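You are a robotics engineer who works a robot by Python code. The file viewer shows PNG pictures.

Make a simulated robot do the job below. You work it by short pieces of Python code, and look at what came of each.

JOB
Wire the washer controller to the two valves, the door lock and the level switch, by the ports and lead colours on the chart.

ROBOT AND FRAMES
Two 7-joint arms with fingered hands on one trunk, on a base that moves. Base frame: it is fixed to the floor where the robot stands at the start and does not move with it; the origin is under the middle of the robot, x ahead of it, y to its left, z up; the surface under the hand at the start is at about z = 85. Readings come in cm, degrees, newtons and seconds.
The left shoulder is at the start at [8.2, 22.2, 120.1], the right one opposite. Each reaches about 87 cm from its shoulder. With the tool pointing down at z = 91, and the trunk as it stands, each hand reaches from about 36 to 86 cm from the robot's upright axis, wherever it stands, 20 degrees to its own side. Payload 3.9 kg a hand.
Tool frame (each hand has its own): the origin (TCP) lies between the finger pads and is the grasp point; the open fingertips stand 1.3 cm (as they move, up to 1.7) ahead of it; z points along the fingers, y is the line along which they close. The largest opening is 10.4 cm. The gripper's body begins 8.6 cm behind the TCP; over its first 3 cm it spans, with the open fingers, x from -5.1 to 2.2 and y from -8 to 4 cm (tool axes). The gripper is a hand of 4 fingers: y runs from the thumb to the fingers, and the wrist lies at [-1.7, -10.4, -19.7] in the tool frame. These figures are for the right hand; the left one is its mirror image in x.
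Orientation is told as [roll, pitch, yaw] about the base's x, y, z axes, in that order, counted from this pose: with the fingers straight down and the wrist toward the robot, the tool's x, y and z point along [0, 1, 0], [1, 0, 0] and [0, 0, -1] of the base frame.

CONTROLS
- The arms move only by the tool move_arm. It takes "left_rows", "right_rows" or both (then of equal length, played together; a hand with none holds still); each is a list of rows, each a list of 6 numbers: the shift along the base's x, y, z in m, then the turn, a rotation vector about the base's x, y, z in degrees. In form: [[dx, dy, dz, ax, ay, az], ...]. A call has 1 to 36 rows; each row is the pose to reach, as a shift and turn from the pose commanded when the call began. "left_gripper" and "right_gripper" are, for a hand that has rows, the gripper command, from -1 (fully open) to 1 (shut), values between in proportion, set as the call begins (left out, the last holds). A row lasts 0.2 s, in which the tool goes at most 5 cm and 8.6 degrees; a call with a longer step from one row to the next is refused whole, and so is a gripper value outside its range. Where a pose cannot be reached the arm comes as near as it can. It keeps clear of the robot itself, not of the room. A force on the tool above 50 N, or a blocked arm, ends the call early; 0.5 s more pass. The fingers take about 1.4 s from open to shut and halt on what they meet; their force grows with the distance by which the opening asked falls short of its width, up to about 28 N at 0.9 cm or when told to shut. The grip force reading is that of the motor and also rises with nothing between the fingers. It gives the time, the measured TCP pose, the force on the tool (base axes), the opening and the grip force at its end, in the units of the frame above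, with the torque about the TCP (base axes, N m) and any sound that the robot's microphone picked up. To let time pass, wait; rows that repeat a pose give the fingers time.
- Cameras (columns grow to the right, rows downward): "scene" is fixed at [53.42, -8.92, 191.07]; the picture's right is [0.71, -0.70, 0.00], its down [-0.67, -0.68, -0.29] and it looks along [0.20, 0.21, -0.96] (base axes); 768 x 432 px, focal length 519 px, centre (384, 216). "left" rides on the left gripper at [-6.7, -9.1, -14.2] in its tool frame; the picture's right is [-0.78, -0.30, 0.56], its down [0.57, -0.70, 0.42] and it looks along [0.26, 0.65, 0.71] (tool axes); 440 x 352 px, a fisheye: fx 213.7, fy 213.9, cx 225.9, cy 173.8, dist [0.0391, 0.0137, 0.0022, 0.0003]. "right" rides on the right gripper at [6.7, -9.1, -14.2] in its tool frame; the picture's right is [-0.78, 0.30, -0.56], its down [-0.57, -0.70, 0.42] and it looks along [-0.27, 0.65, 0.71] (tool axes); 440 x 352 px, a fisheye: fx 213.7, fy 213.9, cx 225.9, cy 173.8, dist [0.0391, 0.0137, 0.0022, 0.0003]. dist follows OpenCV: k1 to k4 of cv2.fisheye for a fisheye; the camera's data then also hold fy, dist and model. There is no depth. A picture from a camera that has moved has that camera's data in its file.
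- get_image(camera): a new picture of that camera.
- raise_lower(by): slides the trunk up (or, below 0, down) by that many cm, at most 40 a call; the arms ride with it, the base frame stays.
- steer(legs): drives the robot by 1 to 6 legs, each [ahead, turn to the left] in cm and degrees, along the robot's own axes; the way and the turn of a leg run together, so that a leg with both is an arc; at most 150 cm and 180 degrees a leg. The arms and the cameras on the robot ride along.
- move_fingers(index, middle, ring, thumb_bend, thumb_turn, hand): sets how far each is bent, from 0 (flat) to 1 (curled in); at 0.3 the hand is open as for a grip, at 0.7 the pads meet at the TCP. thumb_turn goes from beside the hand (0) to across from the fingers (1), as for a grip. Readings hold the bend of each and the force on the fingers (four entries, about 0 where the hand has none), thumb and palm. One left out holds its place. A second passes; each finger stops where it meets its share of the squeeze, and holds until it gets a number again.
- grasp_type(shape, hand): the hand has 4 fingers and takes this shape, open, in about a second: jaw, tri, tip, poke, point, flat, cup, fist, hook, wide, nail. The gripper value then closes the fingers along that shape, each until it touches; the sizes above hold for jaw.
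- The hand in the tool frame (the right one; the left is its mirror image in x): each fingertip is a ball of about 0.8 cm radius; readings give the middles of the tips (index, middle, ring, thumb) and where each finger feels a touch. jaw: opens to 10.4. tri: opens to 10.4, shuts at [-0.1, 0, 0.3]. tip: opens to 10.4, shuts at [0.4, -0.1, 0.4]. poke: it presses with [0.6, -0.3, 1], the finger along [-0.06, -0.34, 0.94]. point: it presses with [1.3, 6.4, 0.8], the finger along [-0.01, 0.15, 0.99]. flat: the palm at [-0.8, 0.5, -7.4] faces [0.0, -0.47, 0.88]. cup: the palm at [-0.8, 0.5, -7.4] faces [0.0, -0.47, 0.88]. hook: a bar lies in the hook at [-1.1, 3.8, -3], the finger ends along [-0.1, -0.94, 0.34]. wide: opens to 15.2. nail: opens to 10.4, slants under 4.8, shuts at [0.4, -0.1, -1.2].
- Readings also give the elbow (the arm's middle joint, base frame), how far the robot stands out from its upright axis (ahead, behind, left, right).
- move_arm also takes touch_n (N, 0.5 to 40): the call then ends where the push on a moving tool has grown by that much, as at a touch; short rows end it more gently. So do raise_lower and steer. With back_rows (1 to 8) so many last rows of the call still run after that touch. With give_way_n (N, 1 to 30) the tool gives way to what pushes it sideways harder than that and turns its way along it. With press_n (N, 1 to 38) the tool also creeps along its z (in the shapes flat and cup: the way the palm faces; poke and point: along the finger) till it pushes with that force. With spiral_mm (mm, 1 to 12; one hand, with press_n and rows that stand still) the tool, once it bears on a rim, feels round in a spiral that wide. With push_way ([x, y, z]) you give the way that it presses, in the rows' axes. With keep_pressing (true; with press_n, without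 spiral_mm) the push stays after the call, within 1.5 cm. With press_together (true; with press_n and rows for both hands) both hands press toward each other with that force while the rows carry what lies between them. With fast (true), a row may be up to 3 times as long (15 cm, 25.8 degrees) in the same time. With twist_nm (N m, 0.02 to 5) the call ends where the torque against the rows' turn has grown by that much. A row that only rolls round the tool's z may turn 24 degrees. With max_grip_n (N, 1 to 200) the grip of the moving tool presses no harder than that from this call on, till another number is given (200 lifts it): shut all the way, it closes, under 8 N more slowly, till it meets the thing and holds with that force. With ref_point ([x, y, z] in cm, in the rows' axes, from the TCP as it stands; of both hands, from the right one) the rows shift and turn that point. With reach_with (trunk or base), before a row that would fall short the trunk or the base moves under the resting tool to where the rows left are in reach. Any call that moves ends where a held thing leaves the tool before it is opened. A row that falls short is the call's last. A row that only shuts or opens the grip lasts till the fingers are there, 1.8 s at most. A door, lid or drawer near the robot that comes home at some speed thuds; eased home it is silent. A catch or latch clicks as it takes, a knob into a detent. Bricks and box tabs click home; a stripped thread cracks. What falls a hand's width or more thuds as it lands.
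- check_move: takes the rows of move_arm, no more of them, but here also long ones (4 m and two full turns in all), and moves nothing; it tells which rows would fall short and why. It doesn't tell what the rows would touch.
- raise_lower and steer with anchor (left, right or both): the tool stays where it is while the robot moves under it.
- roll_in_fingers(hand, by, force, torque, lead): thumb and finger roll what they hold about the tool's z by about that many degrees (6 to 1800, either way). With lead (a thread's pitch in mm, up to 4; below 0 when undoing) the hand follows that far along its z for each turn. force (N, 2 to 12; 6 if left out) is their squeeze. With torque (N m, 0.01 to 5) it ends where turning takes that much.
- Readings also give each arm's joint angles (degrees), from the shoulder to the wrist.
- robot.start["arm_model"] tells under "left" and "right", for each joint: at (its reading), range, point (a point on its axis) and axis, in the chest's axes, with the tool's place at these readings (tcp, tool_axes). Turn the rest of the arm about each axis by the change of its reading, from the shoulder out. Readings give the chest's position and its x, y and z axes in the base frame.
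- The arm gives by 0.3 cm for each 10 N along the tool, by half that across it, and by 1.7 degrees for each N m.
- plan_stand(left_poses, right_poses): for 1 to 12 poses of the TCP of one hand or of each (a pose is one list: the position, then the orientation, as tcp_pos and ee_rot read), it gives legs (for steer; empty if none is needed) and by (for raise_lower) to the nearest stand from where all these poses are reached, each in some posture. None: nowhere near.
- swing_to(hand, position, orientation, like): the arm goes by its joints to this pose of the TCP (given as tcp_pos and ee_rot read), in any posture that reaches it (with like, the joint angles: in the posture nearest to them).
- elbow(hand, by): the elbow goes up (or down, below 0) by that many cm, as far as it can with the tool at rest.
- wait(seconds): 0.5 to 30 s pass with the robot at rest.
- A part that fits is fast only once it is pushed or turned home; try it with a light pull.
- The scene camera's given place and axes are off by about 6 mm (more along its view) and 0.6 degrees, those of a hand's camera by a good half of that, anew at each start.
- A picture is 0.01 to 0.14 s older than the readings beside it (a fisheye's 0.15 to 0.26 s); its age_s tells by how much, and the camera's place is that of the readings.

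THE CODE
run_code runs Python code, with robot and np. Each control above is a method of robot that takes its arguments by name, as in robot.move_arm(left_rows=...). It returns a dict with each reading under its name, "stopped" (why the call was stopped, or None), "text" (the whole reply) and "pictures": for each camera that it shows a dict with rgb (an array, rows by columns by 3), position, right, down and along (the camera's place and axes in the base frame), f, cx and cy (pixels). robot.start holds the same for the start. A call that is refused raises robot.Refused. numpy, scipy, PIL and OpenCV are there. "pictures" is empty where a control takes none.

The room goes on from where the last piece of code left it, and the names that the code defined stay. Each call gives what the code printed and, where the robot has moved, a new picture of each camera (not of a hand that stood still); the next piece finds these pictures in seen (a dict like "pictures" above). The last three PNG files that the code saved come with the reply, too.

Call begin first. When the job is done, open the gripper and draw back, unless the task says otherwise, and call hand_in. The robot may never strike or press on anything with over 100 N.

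Request:
begin()

```text
The code runs in /workdir/runs/start0.
clock: 0.0
left_tcp_pos: [52.78, 28.12, 116.63]
left_ee_rot: [-0.1, 0.1, -0.1]
left_ft_force: [0.5, -0.5, -0.2]
left_ft_torque: [0.01, 0.03, 0.02]
left_opening: 10.35
left_grip_force: 0.1
left_shape: jaw
left_bend: [0.3, 0.3, 0.3, 0.3, 0.98]
left_finger forces: [0.0, 0.1, 0.1, 0.0, 0.0, 0.1]
left_fingertips: [[-1.23, 5.94, 0.29], [1.15, 6.04, 0.37], [3.52, 6.01, -0.03], [0.02, -5.96, 0.16]]
left_joint angles: [37.0, 52.6, 0.9, 126.5, 54.9, -112.5, 38.7]
left_elbow: [24.95, 43.41, 108.98]
right_tcp_pos: [49.74, -8.22, 115.3]
right_ee_rot: [0.0, 0.1, 0.0]
right_ft_force: [-0.3, -0.2, 0.7]
right_ft_torque: [-0.04, 0.01, 0.0]
right_opening: 10.36
right_grip_force: 0.1
right_shape: jaw
right_bend: [0.3, 0.3, 0.3, 0.3, 0.98]
right_finger forces: [0.0, 0.0, 0.1, 0.0, 0.1, 0.0]
right_fingertips: [[1.19, 5.92, 0.32], [-1.19, 6.05, 0.39], [-3.57, 5.88, -0.05], [-0.06, -6.05, 0.13]]
right_joint angles: [77.5, 63.5, -42.8, 113.6, -109.5, 96.5, -118.8]
right_elbow: [30.51, -40.87, 125.02]
trunk travel left (down, up): [-65.0, 29.0]
robot x, y, heading: [-0.07, -0.03, 0.1]
stands out: [60.4, 23.5, 51.3, 48.5]
chest position: [0.06, 0.04, 119.68]
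chest axes: [[1.0, 0.0, -0.0002], [0.0, 1.0, 0.0], [0.0002, 0.0, 1.0]]
at 0 s; pictures: scene, right, left
```

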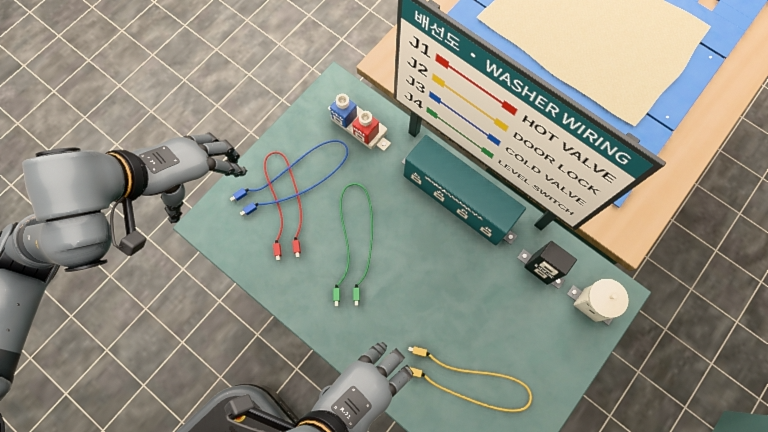

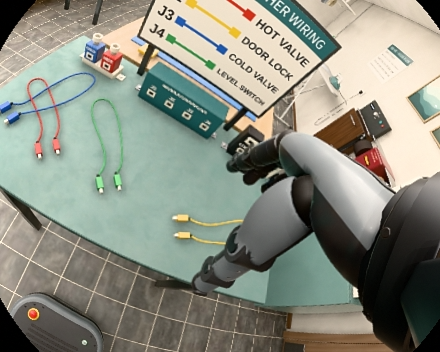

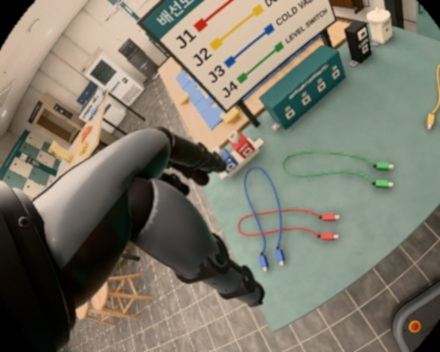

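```python
import numpy as np, cv2
from PIL import Image
print(robot.start.keys())
P=robot.start['pictures']
for k,v in P.items():
    print(k,{a:b for a,b in v.items() if a!='rgb'})
def crop(img,x0,y0,x1,y1,s,name):
    c=img[y0:y1,x0:x1]
    c=cv2.resize(c,None,fx=s,fy=s,interpolation=cv2.INTER_CUBIC)
    Image.fromarray(c).save(name)
sc=P['scene']['rgb']
crop(sc,310,70,660,340,4,'a.png')
crop(sc,210,120,440,330,5,'b.png')
crop(sc,380,0,680,240,4,'c.png')
print(robot.start['arm_model'])
```

```text
dict_keys(['stopped', 'text', 'clock', 'left_tcp_pos', 'left_ee_rot', 'left_ft_force', 'left_ft_torque', 'left_opening', 'left_grip_force', 'left_shape', 'left_bend', 'left_finger forces', 'left_fingertips', 'left_joint angles', 'left_elbow', 'right_tcp_pos', 'right_ee_rot', 'right_ft_force', 'right_ft_torque', 'right_opening', 'right_grip_force', 'right_shape', 'right_bend', 'right_finger forces', 'right_fingertips', 'right_joint angles', 'right_elbow', 'trunk travel left (down, up)', 'robot x, y, heading', 'stands out', 'chest position', 'chest axes', 'pictures', 'arm_model'])
scene {'position': array([ 53.42,  -8.92, 191.07]), 'right': array([ 0.7147, -0.6994,  0.    ]), 'down': array([-0.6696, -0.6842, -0.2889]), 'along': array([ 0.2021,  0.2065, -0.9573]), 'f': 519.4, 'cx': 384.0, 'cy': 216.0, 'age_s': 0.018}
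right {'position': array([ 40.71,  -1.41, 129.5 ]), 'right': array([ 0.2957, -0.776 ,  0.557 ]), 'down': array([-0.7018, -0.5721, -0.4245]), 'along': array([ 0.6481, -0.2654, -0.7138]), 'f': 213.7, 'cx': 225.9, 'cy': 173.8, 'fy': 213.9, 'dist': array([0.0391, 0.0137, 0.0022, 0.0003]), 'model': 'fisheye', 'age_s': 0.22}
left {'position': array([ 43.55,  21.46, 130.8 ]), 'right': array([-0.2958, -0.776 , -0.5571]), 'down': array([-0.7002,  0.5728, -0.426 ]), 'along': array([ 0.6497,  0.264 , -0.7128]), 'f': 213.7, 'cx': 225.9, 'cy': 173.8, 'fy': 213.9, 'dist': array([0.0391, 0.0137, 0.0022, 0.0003]), 'model': 'fisheye', 'age_s': 0.184}
{'left': {'at': [36.99, 52.6, 0.95, 126.48, 54.86, -112.46, 38.7], 'range': [[-66.0, 170.0], [-23.0, 147.0], [-147.0, 147.0], [2.0, 144.0], [-164.0, 164.0], [-115.0, 115.0], [-172.0, 172.0]], 'point': [[6.98, 15.35, 0.01], [8.21, 22.18, 0.4], [12.47, 28.65, -3.5], [24.76, 43.25, -10.88], [31.11, 38.44, -2.86], [42.2, 29.85, 16.59], [45.51, 29.85, 12.2]], 'axis': [[0.0001, -0.9553, -0.2956], [0.7986, -0.1778, 0.575], [-0.4905, -0.7459, 0.4506], [0.3619, -0.6447, -0.6733], [-0.3458, 0.5779, -0.7392], [-0.4996, -0.7803, -0.3763], [-0.6019, 0.0003, 0.7986]], 'slides': [False, False, False, False, False, False, False], 'tcp': [52.65, 28.16, -3.06], 'tool_axes': [[0.0004, 1.0, -0.0001], [1.0, -0.0004, 0.0001], [0.0001, -0.0001, -1.0]]}, 'right': {'at': [77.55, 63.52, -42.85, 113.65, -109.48, 96.47, -118.79], 'range': [[-66.0, 170.0], [-23.0, 147.0], [-147.0, 147.0], [2.0, 144.0], [-164.0, 164.0], [-115.0, 115.0], [-172.0, 172.0]], 'point': [[6.98, -15.36, 0.01], [8.98, -21.83, 1.55], [14.83, -28.21, 2.17], [30.38, -41.22, 4.94], [36.41, -32.97, 9.79], [39.39, -9.83, 15.3], [42.7, -9.83, 10.91]], 'axis': [[-0.0001, -0.9554, 0.2955], [-0.2154, -0.2885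, -0.9329], [0.6742, -0.7351, 0.0717], [-0.3714, -0.2536, 0.8932], [0.3143, 0.8708, 0.378], [-0.6997, 0.4816, -0.5277], [0.6021, -0.0001, -0.7985]], 'slides': [False, False, False, False, False, False, False], 'tcp': [49.84, -8.15, -4.35], 'tool_axes': [[0.0, 1.0, -0.0001], [1.0, 0.0, 0.0003], [0.0003, -0.0001, -1.0]]}}
at 0 s; pictures: a.png, b.png, c.png
```

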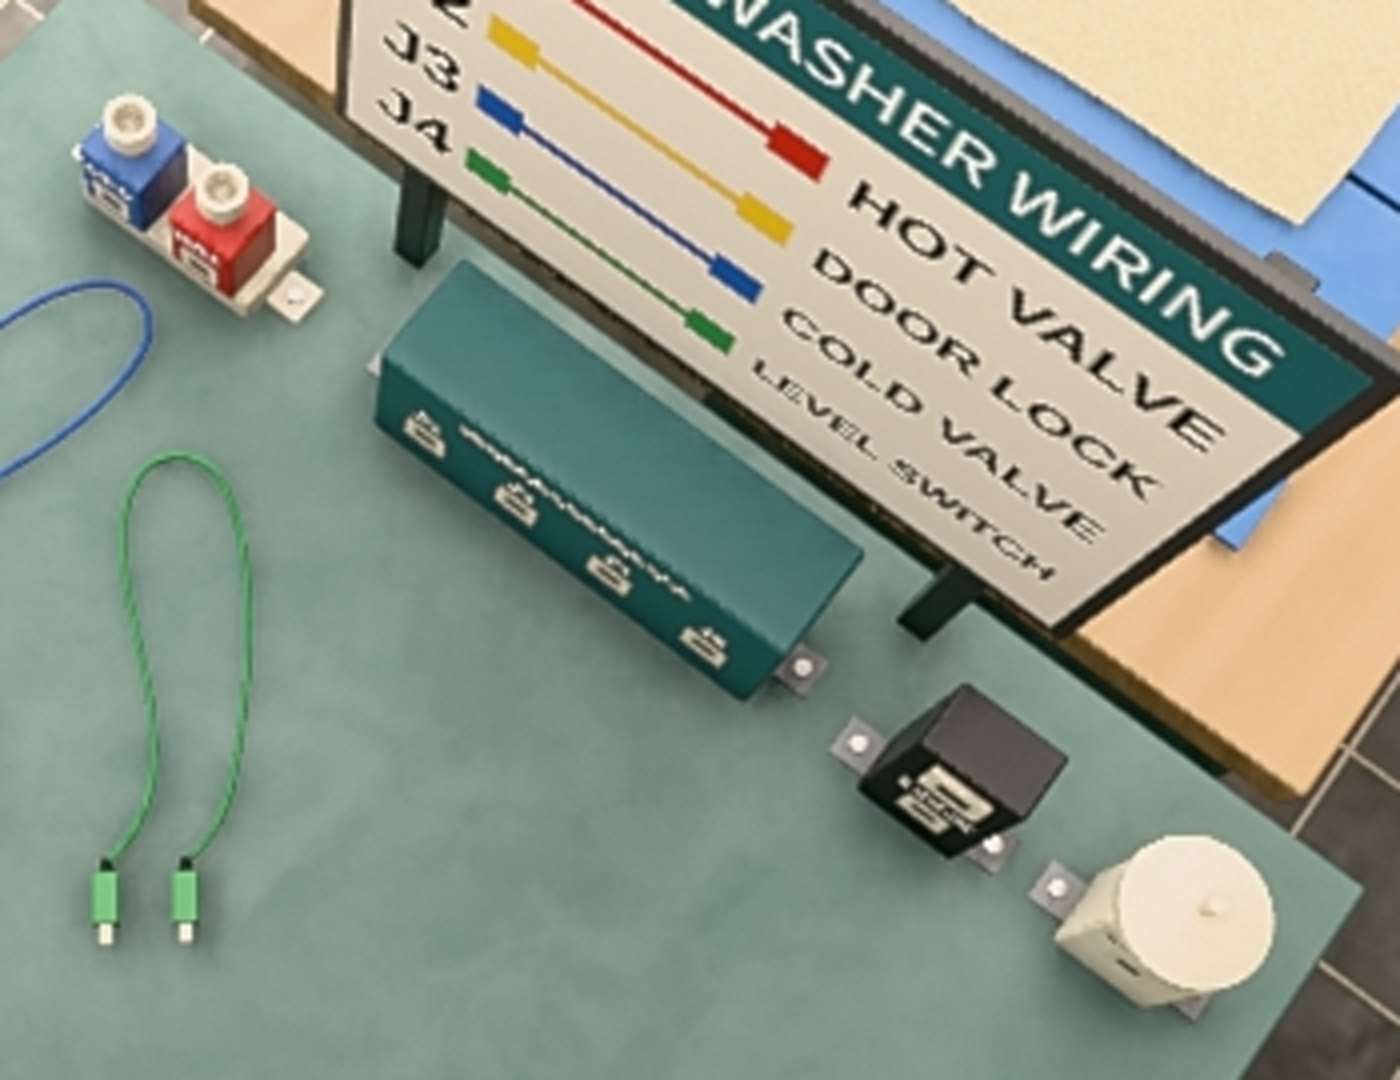

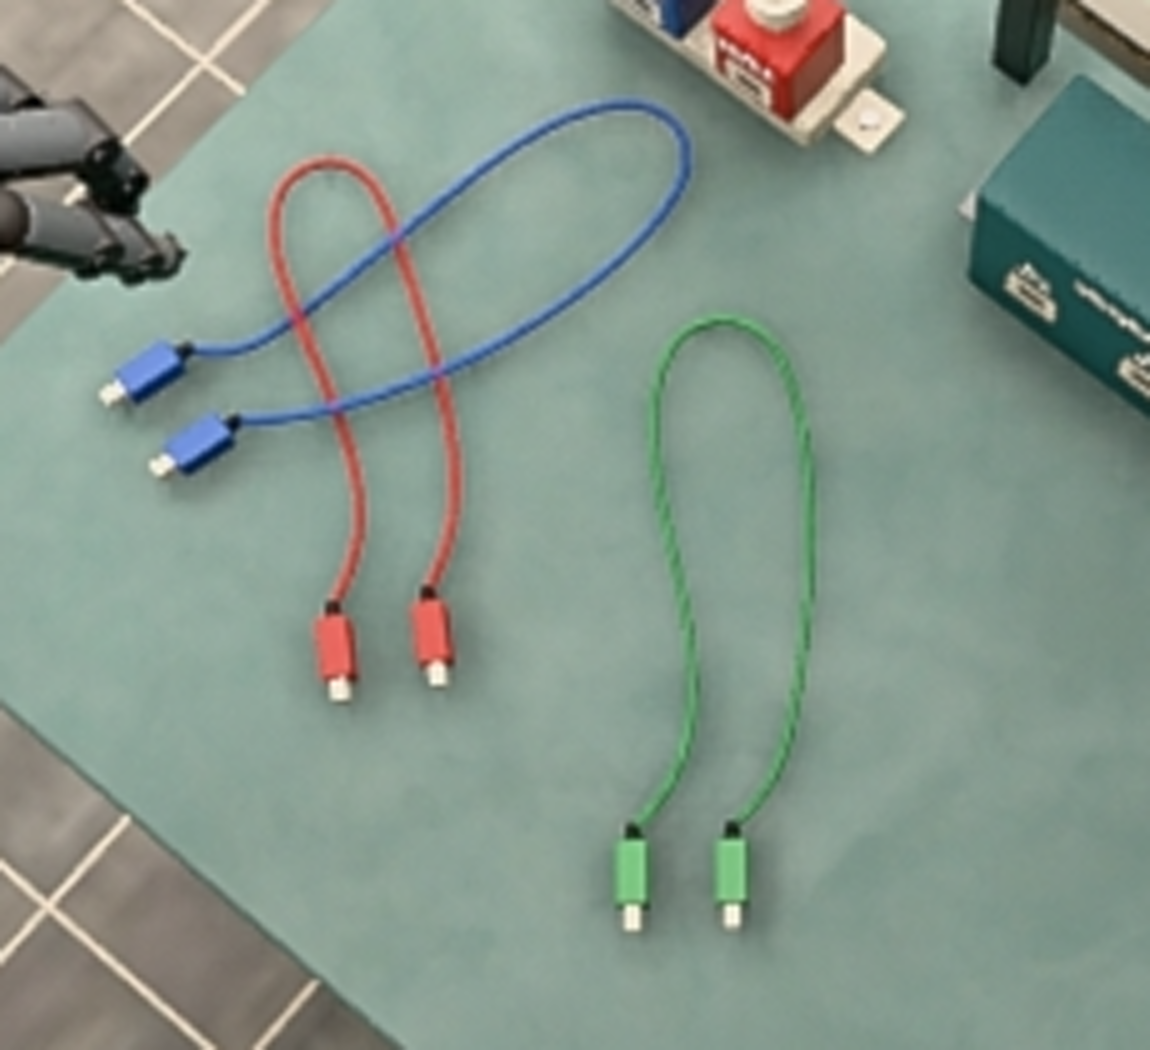

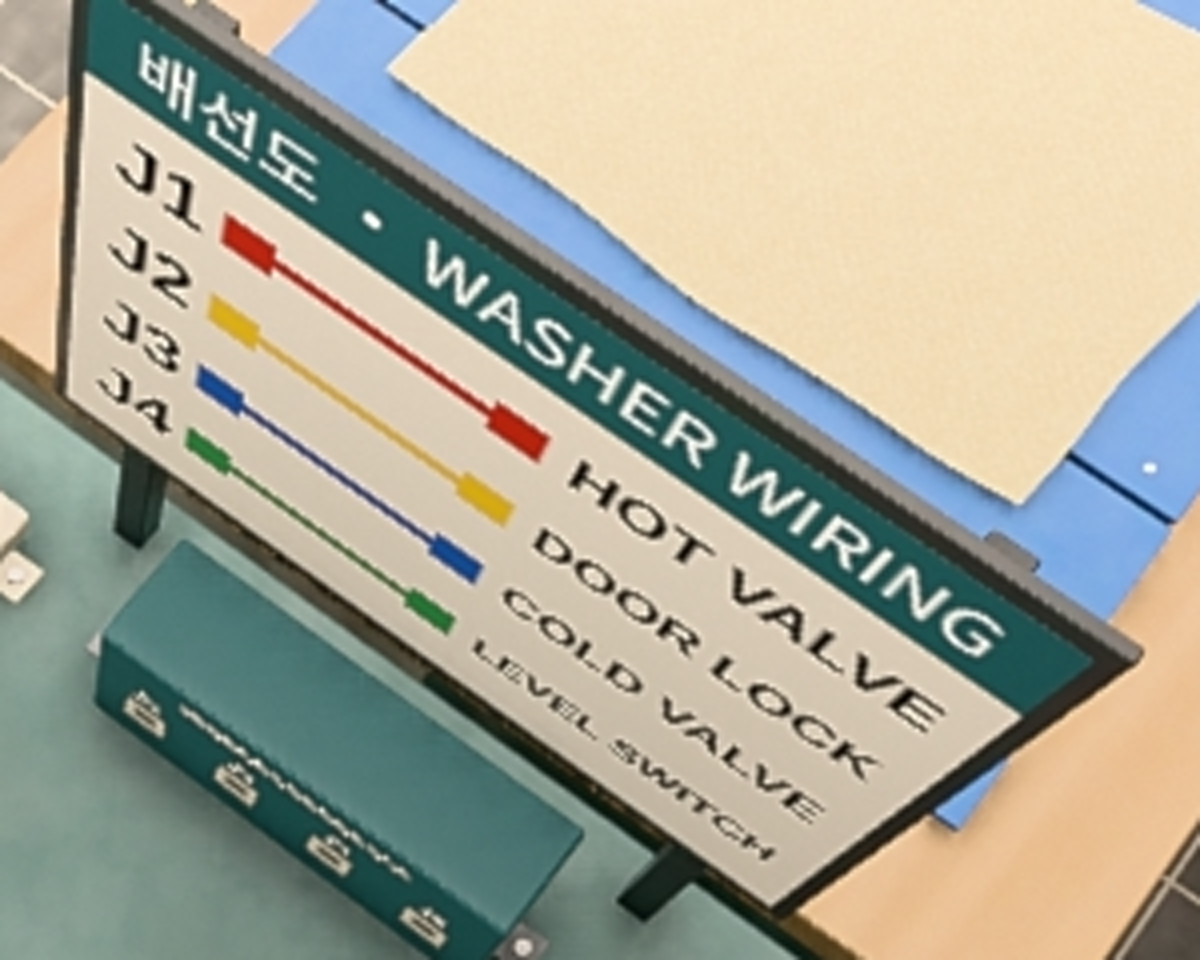

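```python
from scipy.spatial.transform import Rotation as Rot
def ray(c,u,v):
    if 'dist' in c and c.get('model')=='fisheye':
        K=np.array([[c['f'],0,c['cx']],[0,c['fy'],c['cy']],[0,0,1.]])
        xd=(u-c['cx'])/c['f']; yd=(v-c['cy'])/c['fy']
        td=np.hypot(xd,yd); t=td; k=c['dist']
        for _ in range(20):
            t=td/(1+k[0]*t**2+k[1]*t**4+k[2]*t**6+k[3]*t**8)
        s=np.sin(t)/max(td,1e-9)
        d=np.array([xd*s,yd*s,np.cos(t)])
    else:
        d=np.array([(u-c['cx'])/c['f'],(v-c['cy'])/c['f'],1.]); d/=np.linalg.norm(d)
    return d[0]*np.array(c['right'])+d[1]*np.array(c['down'])+d[2]*np.array(c['along'])
def proj(c,p):
    p=np.asarray(p,float); q=p-np.array(c['position'])
    x=q@np.array(c['right']); y=q@np.array(c['down']); z=q@np.array(c['along'])
    if c.get('model')=='fisheye':
        r=np.hypot(x,y); t=np.arctan2(r,z); k=c['dist']
        td=t*(1+k[0]*t**2+k[1]*t**4+k[2]*t**6+k[3]*t**8)
        s=td/np.maximum(r,1e-9)
        return np.stack([c['cx']+c['f']*x*s,c['cy']+c['fy']*y*s],-1)
    return np.stack([c['cx']+c['f']*x/z,c['cy']+c['f']*y/z],-1)
def onz(c,u,v,z):
    d=ray(c,u,v); o=np.array(c['position']); return o+d*(z-o[2])/d[2]
def tri(obs):
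    A=np.zeros((3,3)); b=np.zeros(3)
    for c,u,v in obs:
        d=ray(c,u,v); M=np.eye(3)-np.outer(d,d); A+=M; b+=M@np.array(c['position'])
    p=np.linalg.solve(A,b)
    return p,[np.round(proj(c,p)-np.array([u,v]),1) for c,u,v in obs]
def topmap(c,x0,x1,y0,y1,z,s,name=None,grid=5):
    # picture: up = +x, left = +y
    xs=np.arange(x1,x0,-1/s); ys=np.arange(y1,y0,-1/s)
    X,Y=np.meshgrid(xs,ys,indexing='ij')
    uv=proj(c,np.stack([X,Y,np.full_like(X,z)],-1)).astype(np.float32)
    im=cv2.remap(c['rgb'],uv[...,0],uv[...,1],cv2.INTER_CUBIC)
    if grid:
        ov=im.copy()
        for gx in np.arange(np.ceil(x0/grid)*grid,x1,grid):
            r=int(round((x1-gx)*s)); cv2.line(ov,(0,r),(im.shape[1],r),(255,255,255),1); cv2.putText(im,'%g'%gx,(2,r-2),0,0.45,(0,0,0),1);cv2.putText(ov,'%g'%gx,(2,r-2),0,0.45,(0,0,0),1)
        for gy in np.arange(np.ceil(y0/grid)*grid,y1,grid):
            r=int(round((y1-gy)*s)); cv2.line(ov,(r,0),(r,im.shape[0]),(255,255,255),1); cv2.putText(im,'%g'%gy,(r+2,12),0,0.45,(0,0,0),1);cv2.putText(ov,'%g'%gy,(r+2,12),0,0.45,(0,0,0),1)
        im=cv2.addWeighted(im,0.7,ov,0.3,0)
    if name: Image.fromarray(im).save(name)
    return im
topmap(P['scene'],35,115,-45,60,85,12,'a.png')
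crop(P['right']['rgb'],60,10,280,200,6,'b.png')
crop(P['left']['rgb'],200,0,420,190,6,'c.png')
print(tri([(P['scene'],336.4,303.4),(P['right'],101,191),(P['left'],391,184)]))
print(tri([(P['scene'],356.4,303),(P['right'],119.5,189),(P['left'],391,167)]))
```

```text
(array([55.63744295,  6.4695407 , 86.70387255]), [array([1.6, 3.6]), array([-3. , -1.2]), array([-1.6, -1.5])])
(array([58.57555724,  3.7578977 , 86.27529568]), [array([1.7, 3.7]), array([-3. , -1.5]), array([-1.3, -1.3])])
at 0 s; pictures: a.png, b.png, c.png
```

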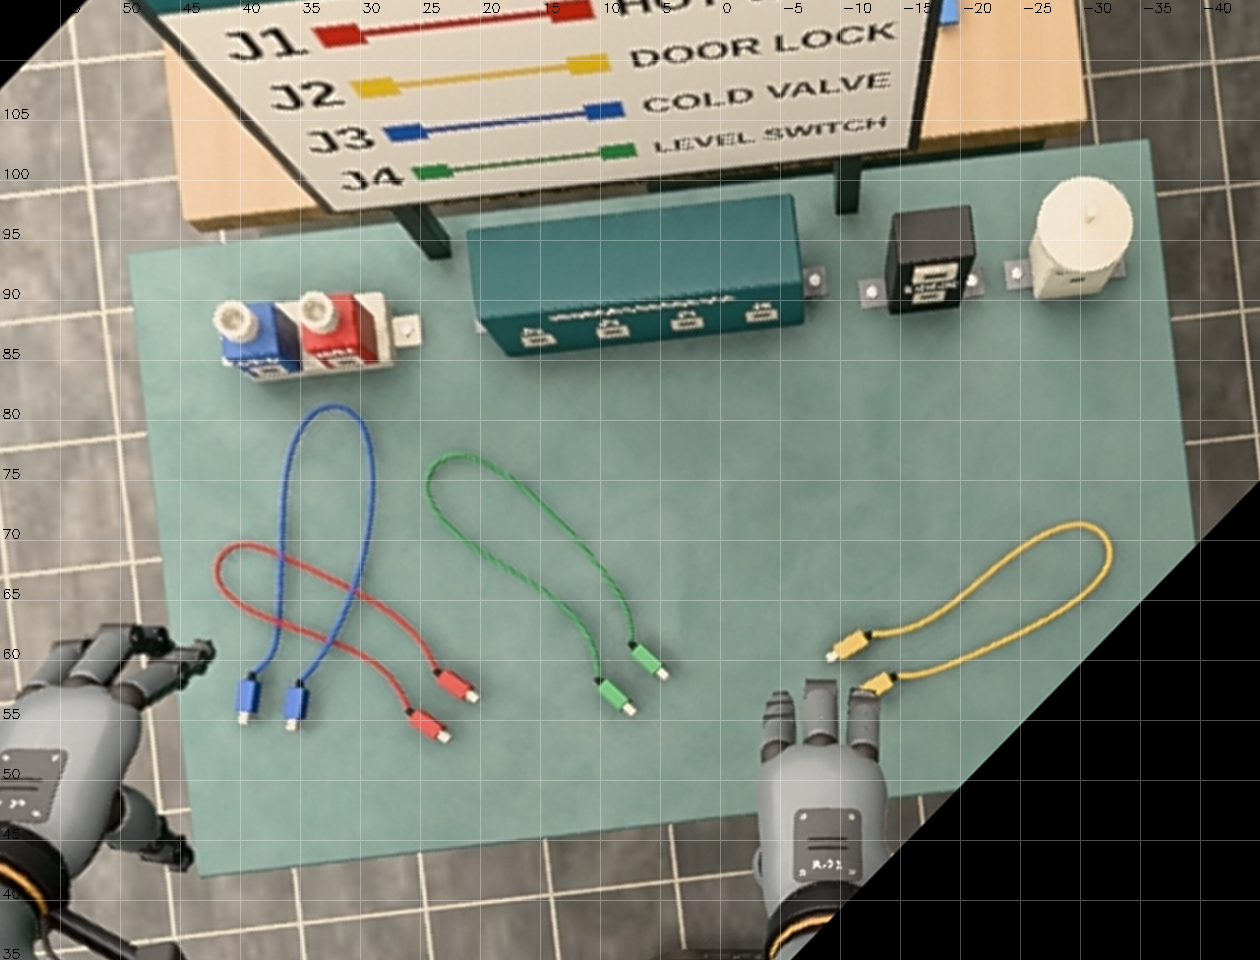

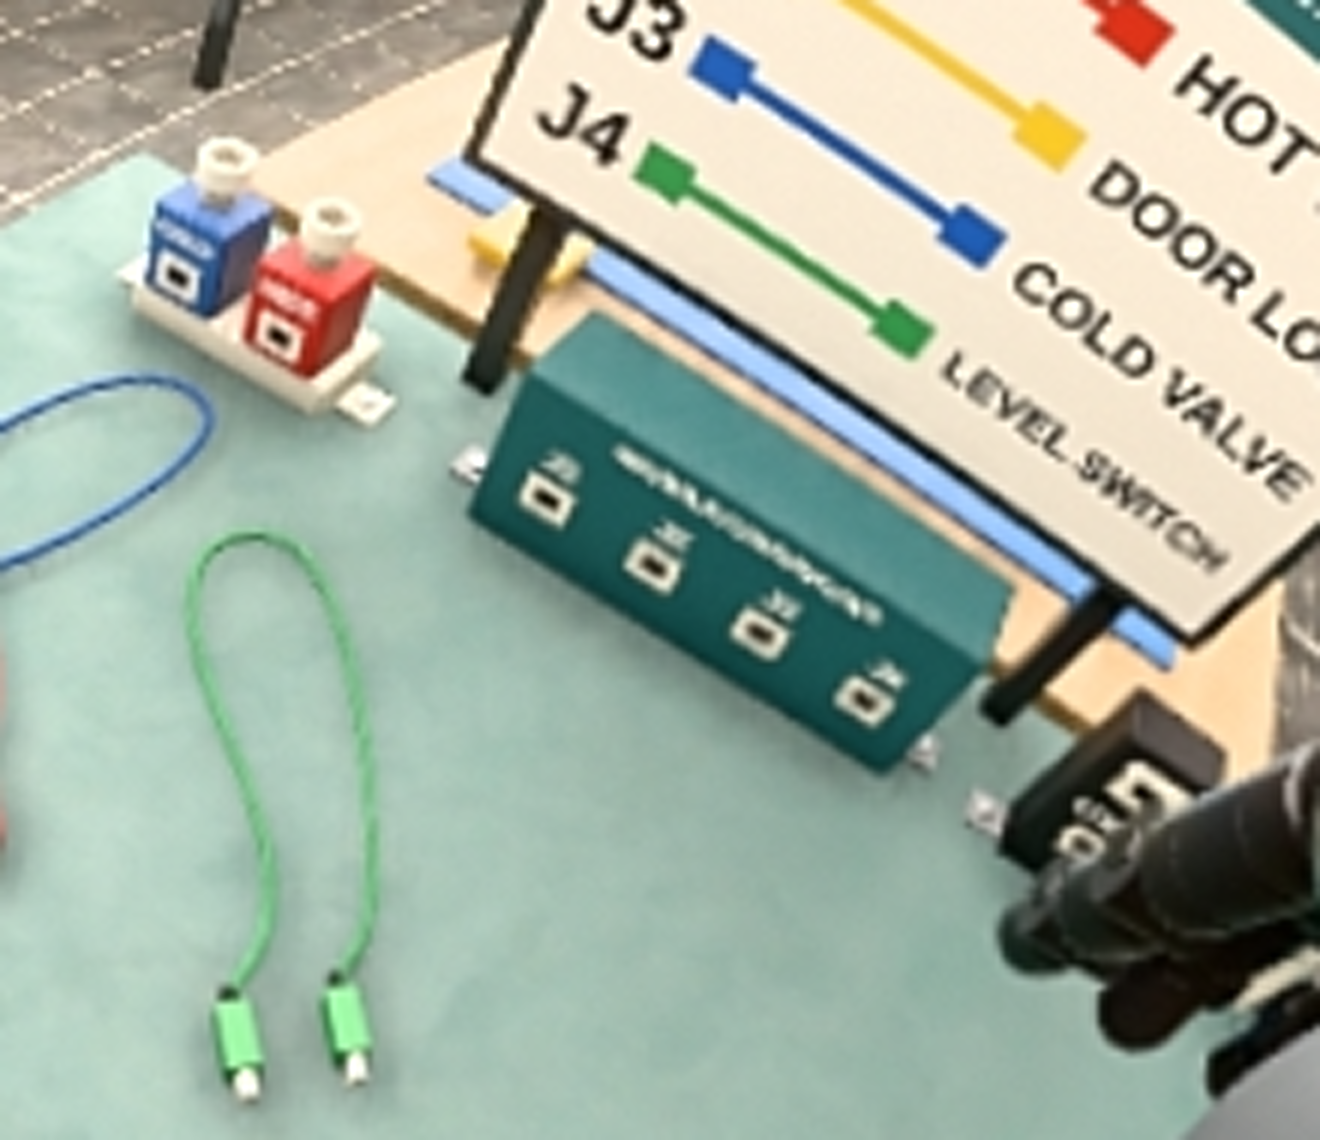

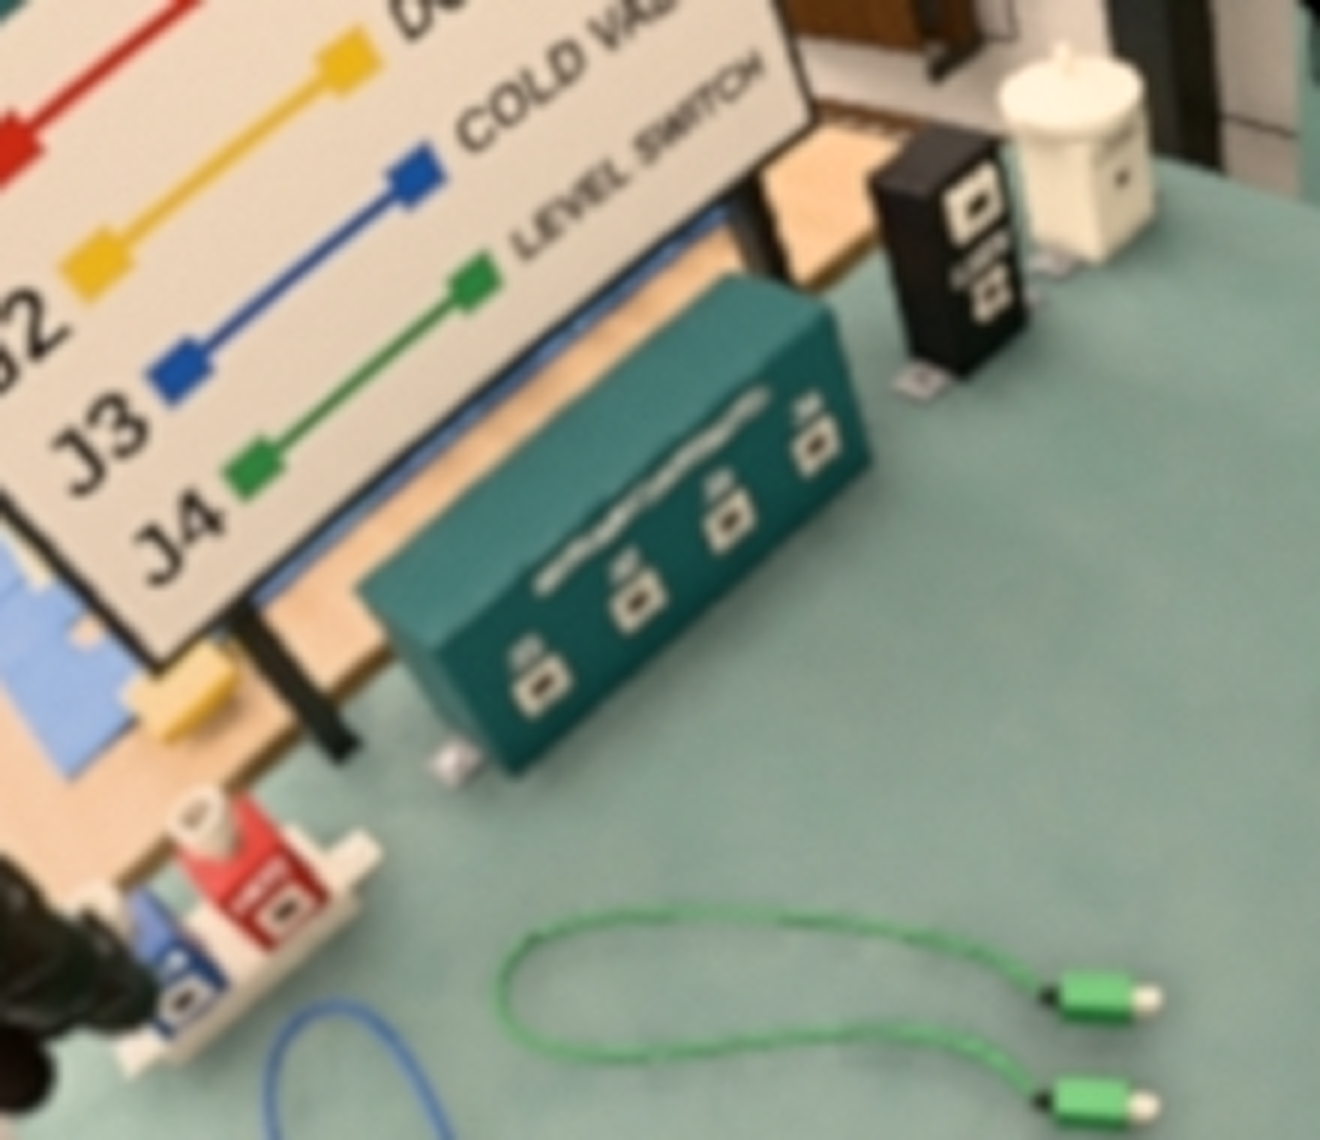

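```python
import pickle
R0=np.array([[0,1,0],[1,0,0],[0,0,-1.]]).T
def Rof(e): return Rot.from_euler('xyz',e,degrees=True).as_matrix()@R0
def eof(R): return Rot.from_matrix(R@R0.T).as_euler('xyz',degrees=True)
S={'last':robot.start}
def upd(r):
    S['last']=r; return r
def pose(h,r=None):
    r=r or S['last']; return np.array(r[h+'_tcp_pos'],float),Rof(r[h+'_ee_rot'])
def mkrows(p0,R0_,p1,R1,step=3.0,astep=7.0,nmin=1):
    dp=np.array(p1,float)-p0; rv=Rot.from_matrix(R1@R0_.T).as_rotvec(degrees=True)
    n=int(max(nmin,np.ceil(np.linalg.norm(dp)/step),np.ceil(np.linalg.norm(rv)/astep)))
    return [list(np.r_[dp*(i/n)/100,rv*(i/n)]) for i in range(1,n+1)]
def brief(r,h):
    print(h,'t',r['clock'],'stop',r['stopped'],'pos',r[h+'_tcp_pos'],'rot',r[h+'_ee_rot'],'F',r[h+'_ft_force'],'T',r[h+'_ft_torque'],'open',r[h+'_opening'],'grip',r[h+'_grip_force'],'ff',r[h+'_finger forces'],'q',r[h+'_joint angles'])
    for l in r['text'].split('\n'):
        if 'sound' in l.lower() or 'click' in l.lower(): print('   >>',l)
def goto(h,p=None,e=None,R=None,step=3.0,astep=7.0,hold=0,quiet=False,grip=None,**kw):
    p0,Rc=pose(h)
    p=p0 if p is None else np.array(p,float)
    R=Rof(e) if e is not None else (Rc if R is None else R)
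    rows=mkrows(p0,Rc,p,R,step,astep); rows+= [rows[-1]]*hold
    assert len(rows)<=36,len(rows)
    a={h+'_rows':rows}
    if grip is not None: a[h+'_gripper']=grip
    r=upd(robot.move_arm(**a,**kw))
    if not quiet: brief(r,h)
    return r
def chk(h,p,e=None,R=None):
    p0,Rc=pose(h); R=Rof(e) if e is not None else R
    rows=mkrows(p0,Rc,p,R,4,8)
    r=robot.check_move(**{h+'_rows':rows}); print(r['text']); return r
IM=[]
def snap(cam,wait=True):
    if wait: upd(robot.wait(seconds=0.5))
    r=robot.get_image(camera=cam); c=dict(r['pictures'][cam])
    if cam!='scene':
        c['tp'],c['tR']=pose(cam)
    c['cam']=cam; IM.append(c); c['id']=len(IM)-1
    return c
print(onz(P['scene'],245,385,30),onz(P['scene'],290,395,30))
print(tri([(P['right'],33.5,314),(P['left'],421,330)]))
r=robot.get_image(camera='right'); print(r.keys(), r['text'])
chk('right',[62,-18,97],[0,0,0])
r=goto('right',[62,-18,99],[0,0,0])
print(r['text'])
```

```text
[21.69984293 17.28646107 30.        ] [29.33894365  5.90604134 30.        ]
(array([15.09018279, 10.96396075, 33.56407453]), [array([-3.1,  2.9]), array([-1. , -4.2])])
dict_keys(['stopped', 'text', 'taken', 'pictures']) taken
every row is in reach
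right fingertips at the last pose, as now bent (base frame): [[68.0, -16.7, 96.8], [68.1, -19.0, 96.7], [68.0, -21.4, 97.1], [56.1, -17.9, 96.9]]
right t 2.2 stop None pos [61.83, -17.89, 99.05] rot [0.0, 0.1, 0.0] F [-1.3, -0.2, 0.0] T [0.03, 0.01, 0.02] open 10.38 grip 0.0 ff [0.0, 0.0, 0.1, 0.0, 0.0, 0.1] q [59.5, 66.0, -50.8, 97.1, -120.2, 68.2, -134.9]
clock: 2.2
left_tcp_pos: [52.78, 28.14, 116.62]
left_ee_rot: [-0.1, 0.1, -0.1]
left_ft_force: [0.4, -0.9, -0.2]
left_ft_torque: [0.02, 0.01, -0.01]
left_opening: 10.35
left_grip_force: 0.1
left_shape: jaw
left_bend: [0.3, 0.3, 0.3, 0.3, 0.98]
left_finger forces: [0.1, 0.0, 0.0, 0.0, 0.0, 0.0]
left_fingertips: [[-1.23, 5.94, 0.29], [1.15, 6.04, 0.37], [3.52, 6.01, -0.03], [0.02, -5.96, 0.16]]
left_joint angles: [37.0, 52.6, 0.9, 126.4, 54.8, -112.4, 38.7]
left_elbow: [24.95, 43.41, 108.98]
right_tcp_pos: [61.83, -17.89, 99.05]
right_ee_rot: [0.0, 0.1, 0.0]
right_ft_force: [-1.3, -0.2, 0.0]
right_ft_torque: [0.03, 0.01, 0.02]
right_opening: 10.38
right_grip_force: 0.0
right_shape: jaw
right_bend: [0.3, 0.3, 0.3, 0.3, 0.98]
right_finger forces: [0.0, 0.0, 0.1, 0.0, 0.0, 0.1]
right_fingertips: [[1.19, 5.92, 0.32], [-1.19, 6.05, 0.39], [-3.45, 5.96, 0.08], [-0.06, -6.05, 0.13]]
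right_joint angles: [59.5, 66.0, -50.8, 97.1, -120.2, 68.2, -134.9]
right_elbow: [27.73, -43.96, 118.25]
right joints allow a turn about the tool's z of: [150.0, -20.0]
trunk travel left (down, up): [-65.0, 29.0]
robot x, y, heading: [-0.07, -0.03, 0.1]
stands out: [69.7, 23.5, 51.3, 51.2]
chest position: [0.03, 0.05, 119.68]
chest axes: [[1.0, 0.0, 0.0001], [0.0, 1.0, -0.0002], [-0.0001, 0.0002, 1.0]]
at 2 s; pictures: scene, right
```

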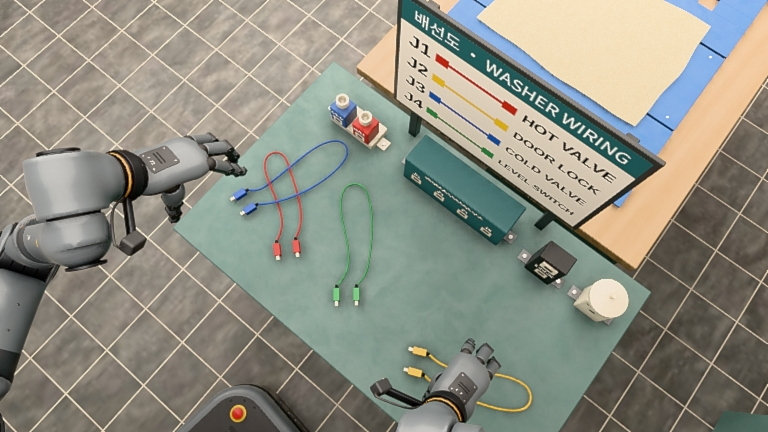

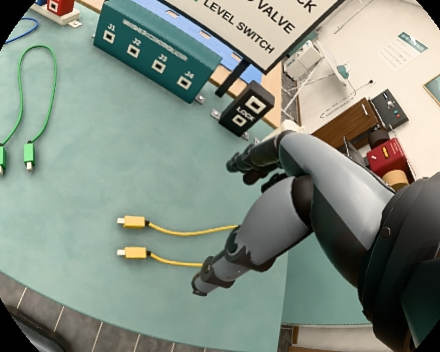

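```python
ims=[]
for sh in ['tri','tip','nail']:
    r=upd(robot.grasp_type(shape=sh,hand='right'))
    print(sh,'open',r['right_opening'],r['right_bend'],r['right_fingertips'])
    for g in [0.4,0.7]:
        r=upd(robot.move_arm(right_rows=[[0]*6]*3,right_gripper=g))
        print(sh,g,r['right_opening'],r['right_bend'],r['right_fingertips'])
    c=snap('right'); s=snap('scene',False)
    a=cv2.resize(c['rgb'][80:330,130:400],None,fx=2,fy=2,interpolation=cv2.INTER_CUBIC)
    b=cv2.resize(s['rgb'][324:432,400:535],(540,432),interpolation=cv2.INTER_CUBIC)
    ims.append(np.vstack([a,b]))
Image.fromarray(np.hstack(ims)).save('a.png')
```

```text
tri open 10.39 [0.3, 0.3, 0.93, 0.3, 0.98] [[1.19, 5.92, 0.32], [-1.19, 6.05, 0.39], [-3.06, -0.66, -5.06], [-0.06, -6.05, 0.13]]
tri 0.4 3.17 [0.58, 0.58, 0.95, 0.58, 1.0] [[0.87, 2.28, 0.37], [-1.04, 2.43, 0.43], [-2.99, -0.76, -5.35], [-0.01, -2.5, 0.26]]
tri 0.7 1.31 [0.64, 0.64, 0.95, 0.65, 1.0] [[0.82, 1.55, 0.36], [-1.14, 1.58, 0.44], [-2.99, -0.76, -5.35], [-0.04, -1.57, 0.27]]
tip open 9.85 [0.32, 0.92, 0.95, 0.33, 0.98] [[1.23, 5.71, 0.26], [-1.13, -0.33, -4.38], [-2.99, -0.76, -5.35], [-0.02, -5.91, 0.23]]
tip 0.4 2.9 [0.59, 0.93, 0.95, 0.59, 1.0] [[0.9, 2.2, 0.42], [-1.14, -0.25, -4.61], [-2.99, -0.76, -5.35], [-0.05, -2.45, 0.32]]
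tip 0.7 1.54 [0.64, 0.93, 0.95, 0.64, 1.0] [[0.82, 1.53, 0.36], [-1.14, -0.25, -4.61], [-2.99, -0.76, -5.35], [0.03, -1.64, 0.33]]
nail open 10.04 [0.32, 0.93, 0.95, 0.32, 0.98] [[1.2, 5.54, 0.37], [-1.14, -0.25, -4.61], [-2.99, -0.76, -5.35], [0.03, -5.87, 0.17]]
nail 0.4 3.23 [0.7, 0.93, 0.95, 0.5, 1.0] [[0.94, 2.21, -1.26], [-1.14, -0.25, -4.61], [-2.99, -0.76, -5.35], [0.02, -2.42, -1.32]]
nail 0.7 1.67 [0.73, 0.93, 0.95, 0.5, 1.0] [[0.71, 1.41, -1.2], [-1.13, -0.24, -4.55], [-3.01, -0.73, -5.31], [-0.04, -1.75, -1.33]]
at 18 s; pictures: scene, right, a.png
```

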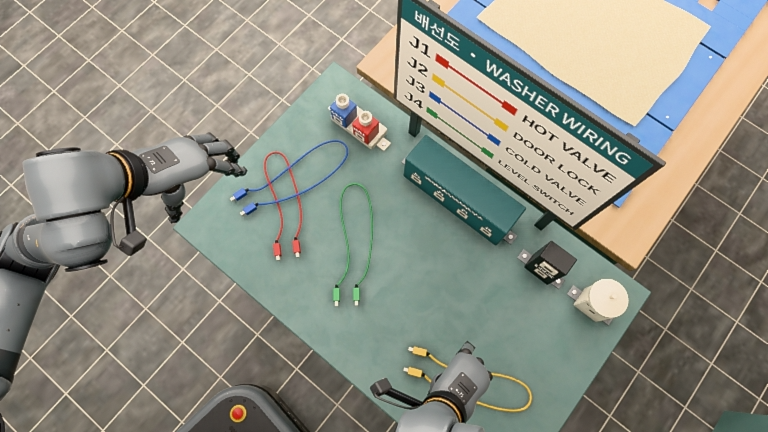

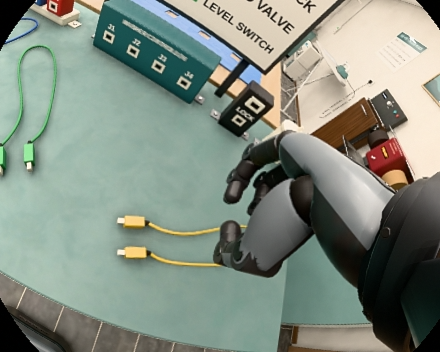

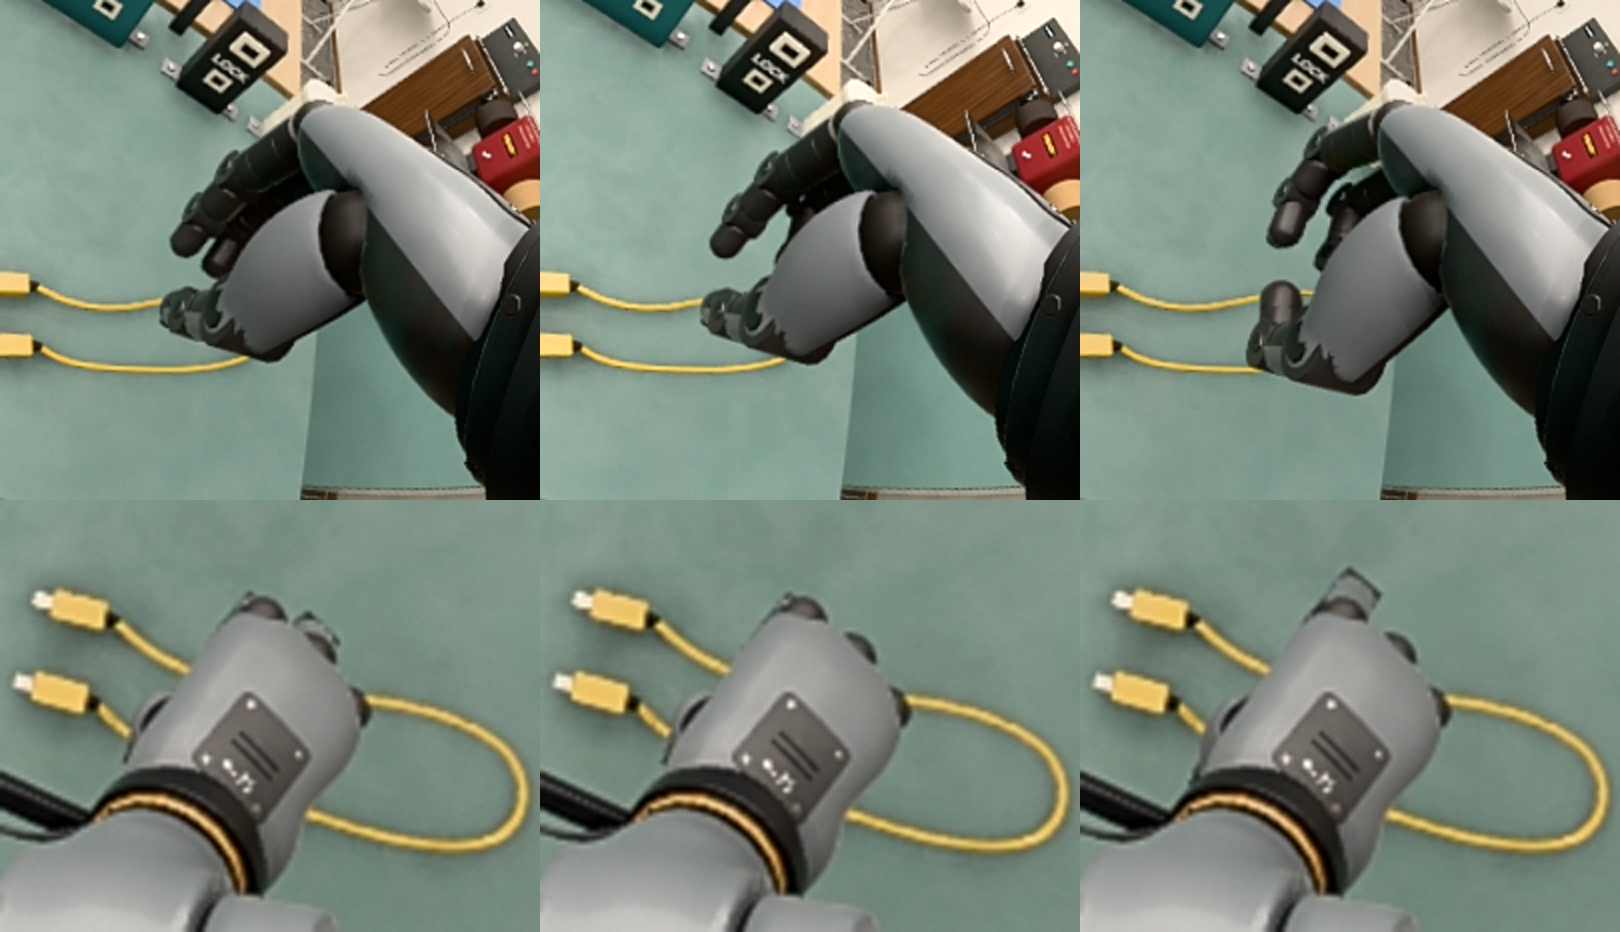

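```python
AM=robot.start['arm_model']
def fk(h,q,links=False):
    m=AM[h]; R=np.eye(3); t=np.zeros(3); pts=[]; axs=[]
    for i in range(7):
        a=np.array(m['axis'][i]); p=np.array(m['point'][i])
        pts.append(R@p+t); axs.append(R@a)
        Ri=Rot.from_rotvec(a/np.linalg.norm(a)*np.radians(q[i]-m['at'][i])).as_matrix()
        t=R@(p-Ri@p)+t; R=R@Ri
    p=R@np.array(m['tcp'])+t; Rt=R@np.array(m['tool_axes']).T
    return (p,Rt,np.array(pts),np.array(axs)) if links else (p,Rt)
def chest(r=None):
    r=r or S['last']; return np.array(r['chest position']),np.array(r['chest axes']).T
def ik(h,p,R,q0,ch=None,it=80,wm=0.0):
    cp,cR=ch or chest(); pl=cR.T@(np.array(p,float)-cp); Rl=cR.T@R
    rg=np.array(AM[h]['range']); q=np.array(q0,float); mid=rg.mean(1); half=(rg[:,1]-rg[:,0])/2
    for k in range(it):
        pp,RR,pts,axs=fk(h,q,True)
        e=np.r_[(pl-pp)/30,Rot.from_matrix(Rl@RR.T).as_rotvec()]
        J=np.vstack([np.cross(axs,pp-pts).T/30,axs.T])
        Ji=J.T@np.linalg.inv(J@J.T+1e-3*np.eye(6))
        dq=Ji@e
        if wm and k<it-12:
            u=(q-mid)/half; dq+=(np.eye(7)-np.linalg.pinv(J)@J)@(-wm*u**5)
        dq=np.degrees(dq); mx=np.abs(dq).max()
        if mx>20: dq*=20/mx
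        q=np.clip(q+dq,rg[:,0],rg[:,1])
        if not wm and np.linalg.norm(e)<1e-4: break
    pp,RR,pts,axs=fk(h,q,True)
    err=np.linalg.norm(pl-pp)+np.degrees(np.linalg.norm(Rot.from_matrix(Rl@RR.T).as_rotvec()))*0.3
    marg=np.minimum(q-rg[:,0],rg[:,1]-q).min()
    return q,err,marg,(cR@pts.T).T+cp
r=S['last']; p,R=fk('right',r['right_joint angles']); cp,cR=chest(); print(cR@p+cp,eof(cR@R))
upd(robot.grasp_type(shape='tri',hand='right'))
r=upd(robot.move_arm(right_rows=[[0]*6]*3,right_gripper=0.5))
c0=snap('right')
goto('right',[64,-17,90],[0,0,10])
c1=snap('right')
crop(c1['rgb'],60,150,280,330,6,'a.png')
```

```text
[ 62.02459754 -17.78699255  98.93201125] [-0.05236835  0.01411485 -0.10057057]
right t 22.7 stop None pos [64.19, -17.03, 89.93] rot [-0.1, -0.1, 9.9] F [0.2, 0.2, -0.8] T [0.02, 0.04, -0.01] open 2.38 grip 0.1 ff [0.1, 0.0, 0.0, 0.0, 0.1, 0.0] q [54.3, 59.6, -55.4, 87.1, -121.0, 53.9, -147.7]
at 23 s; pictures: scene, right, a.png
```

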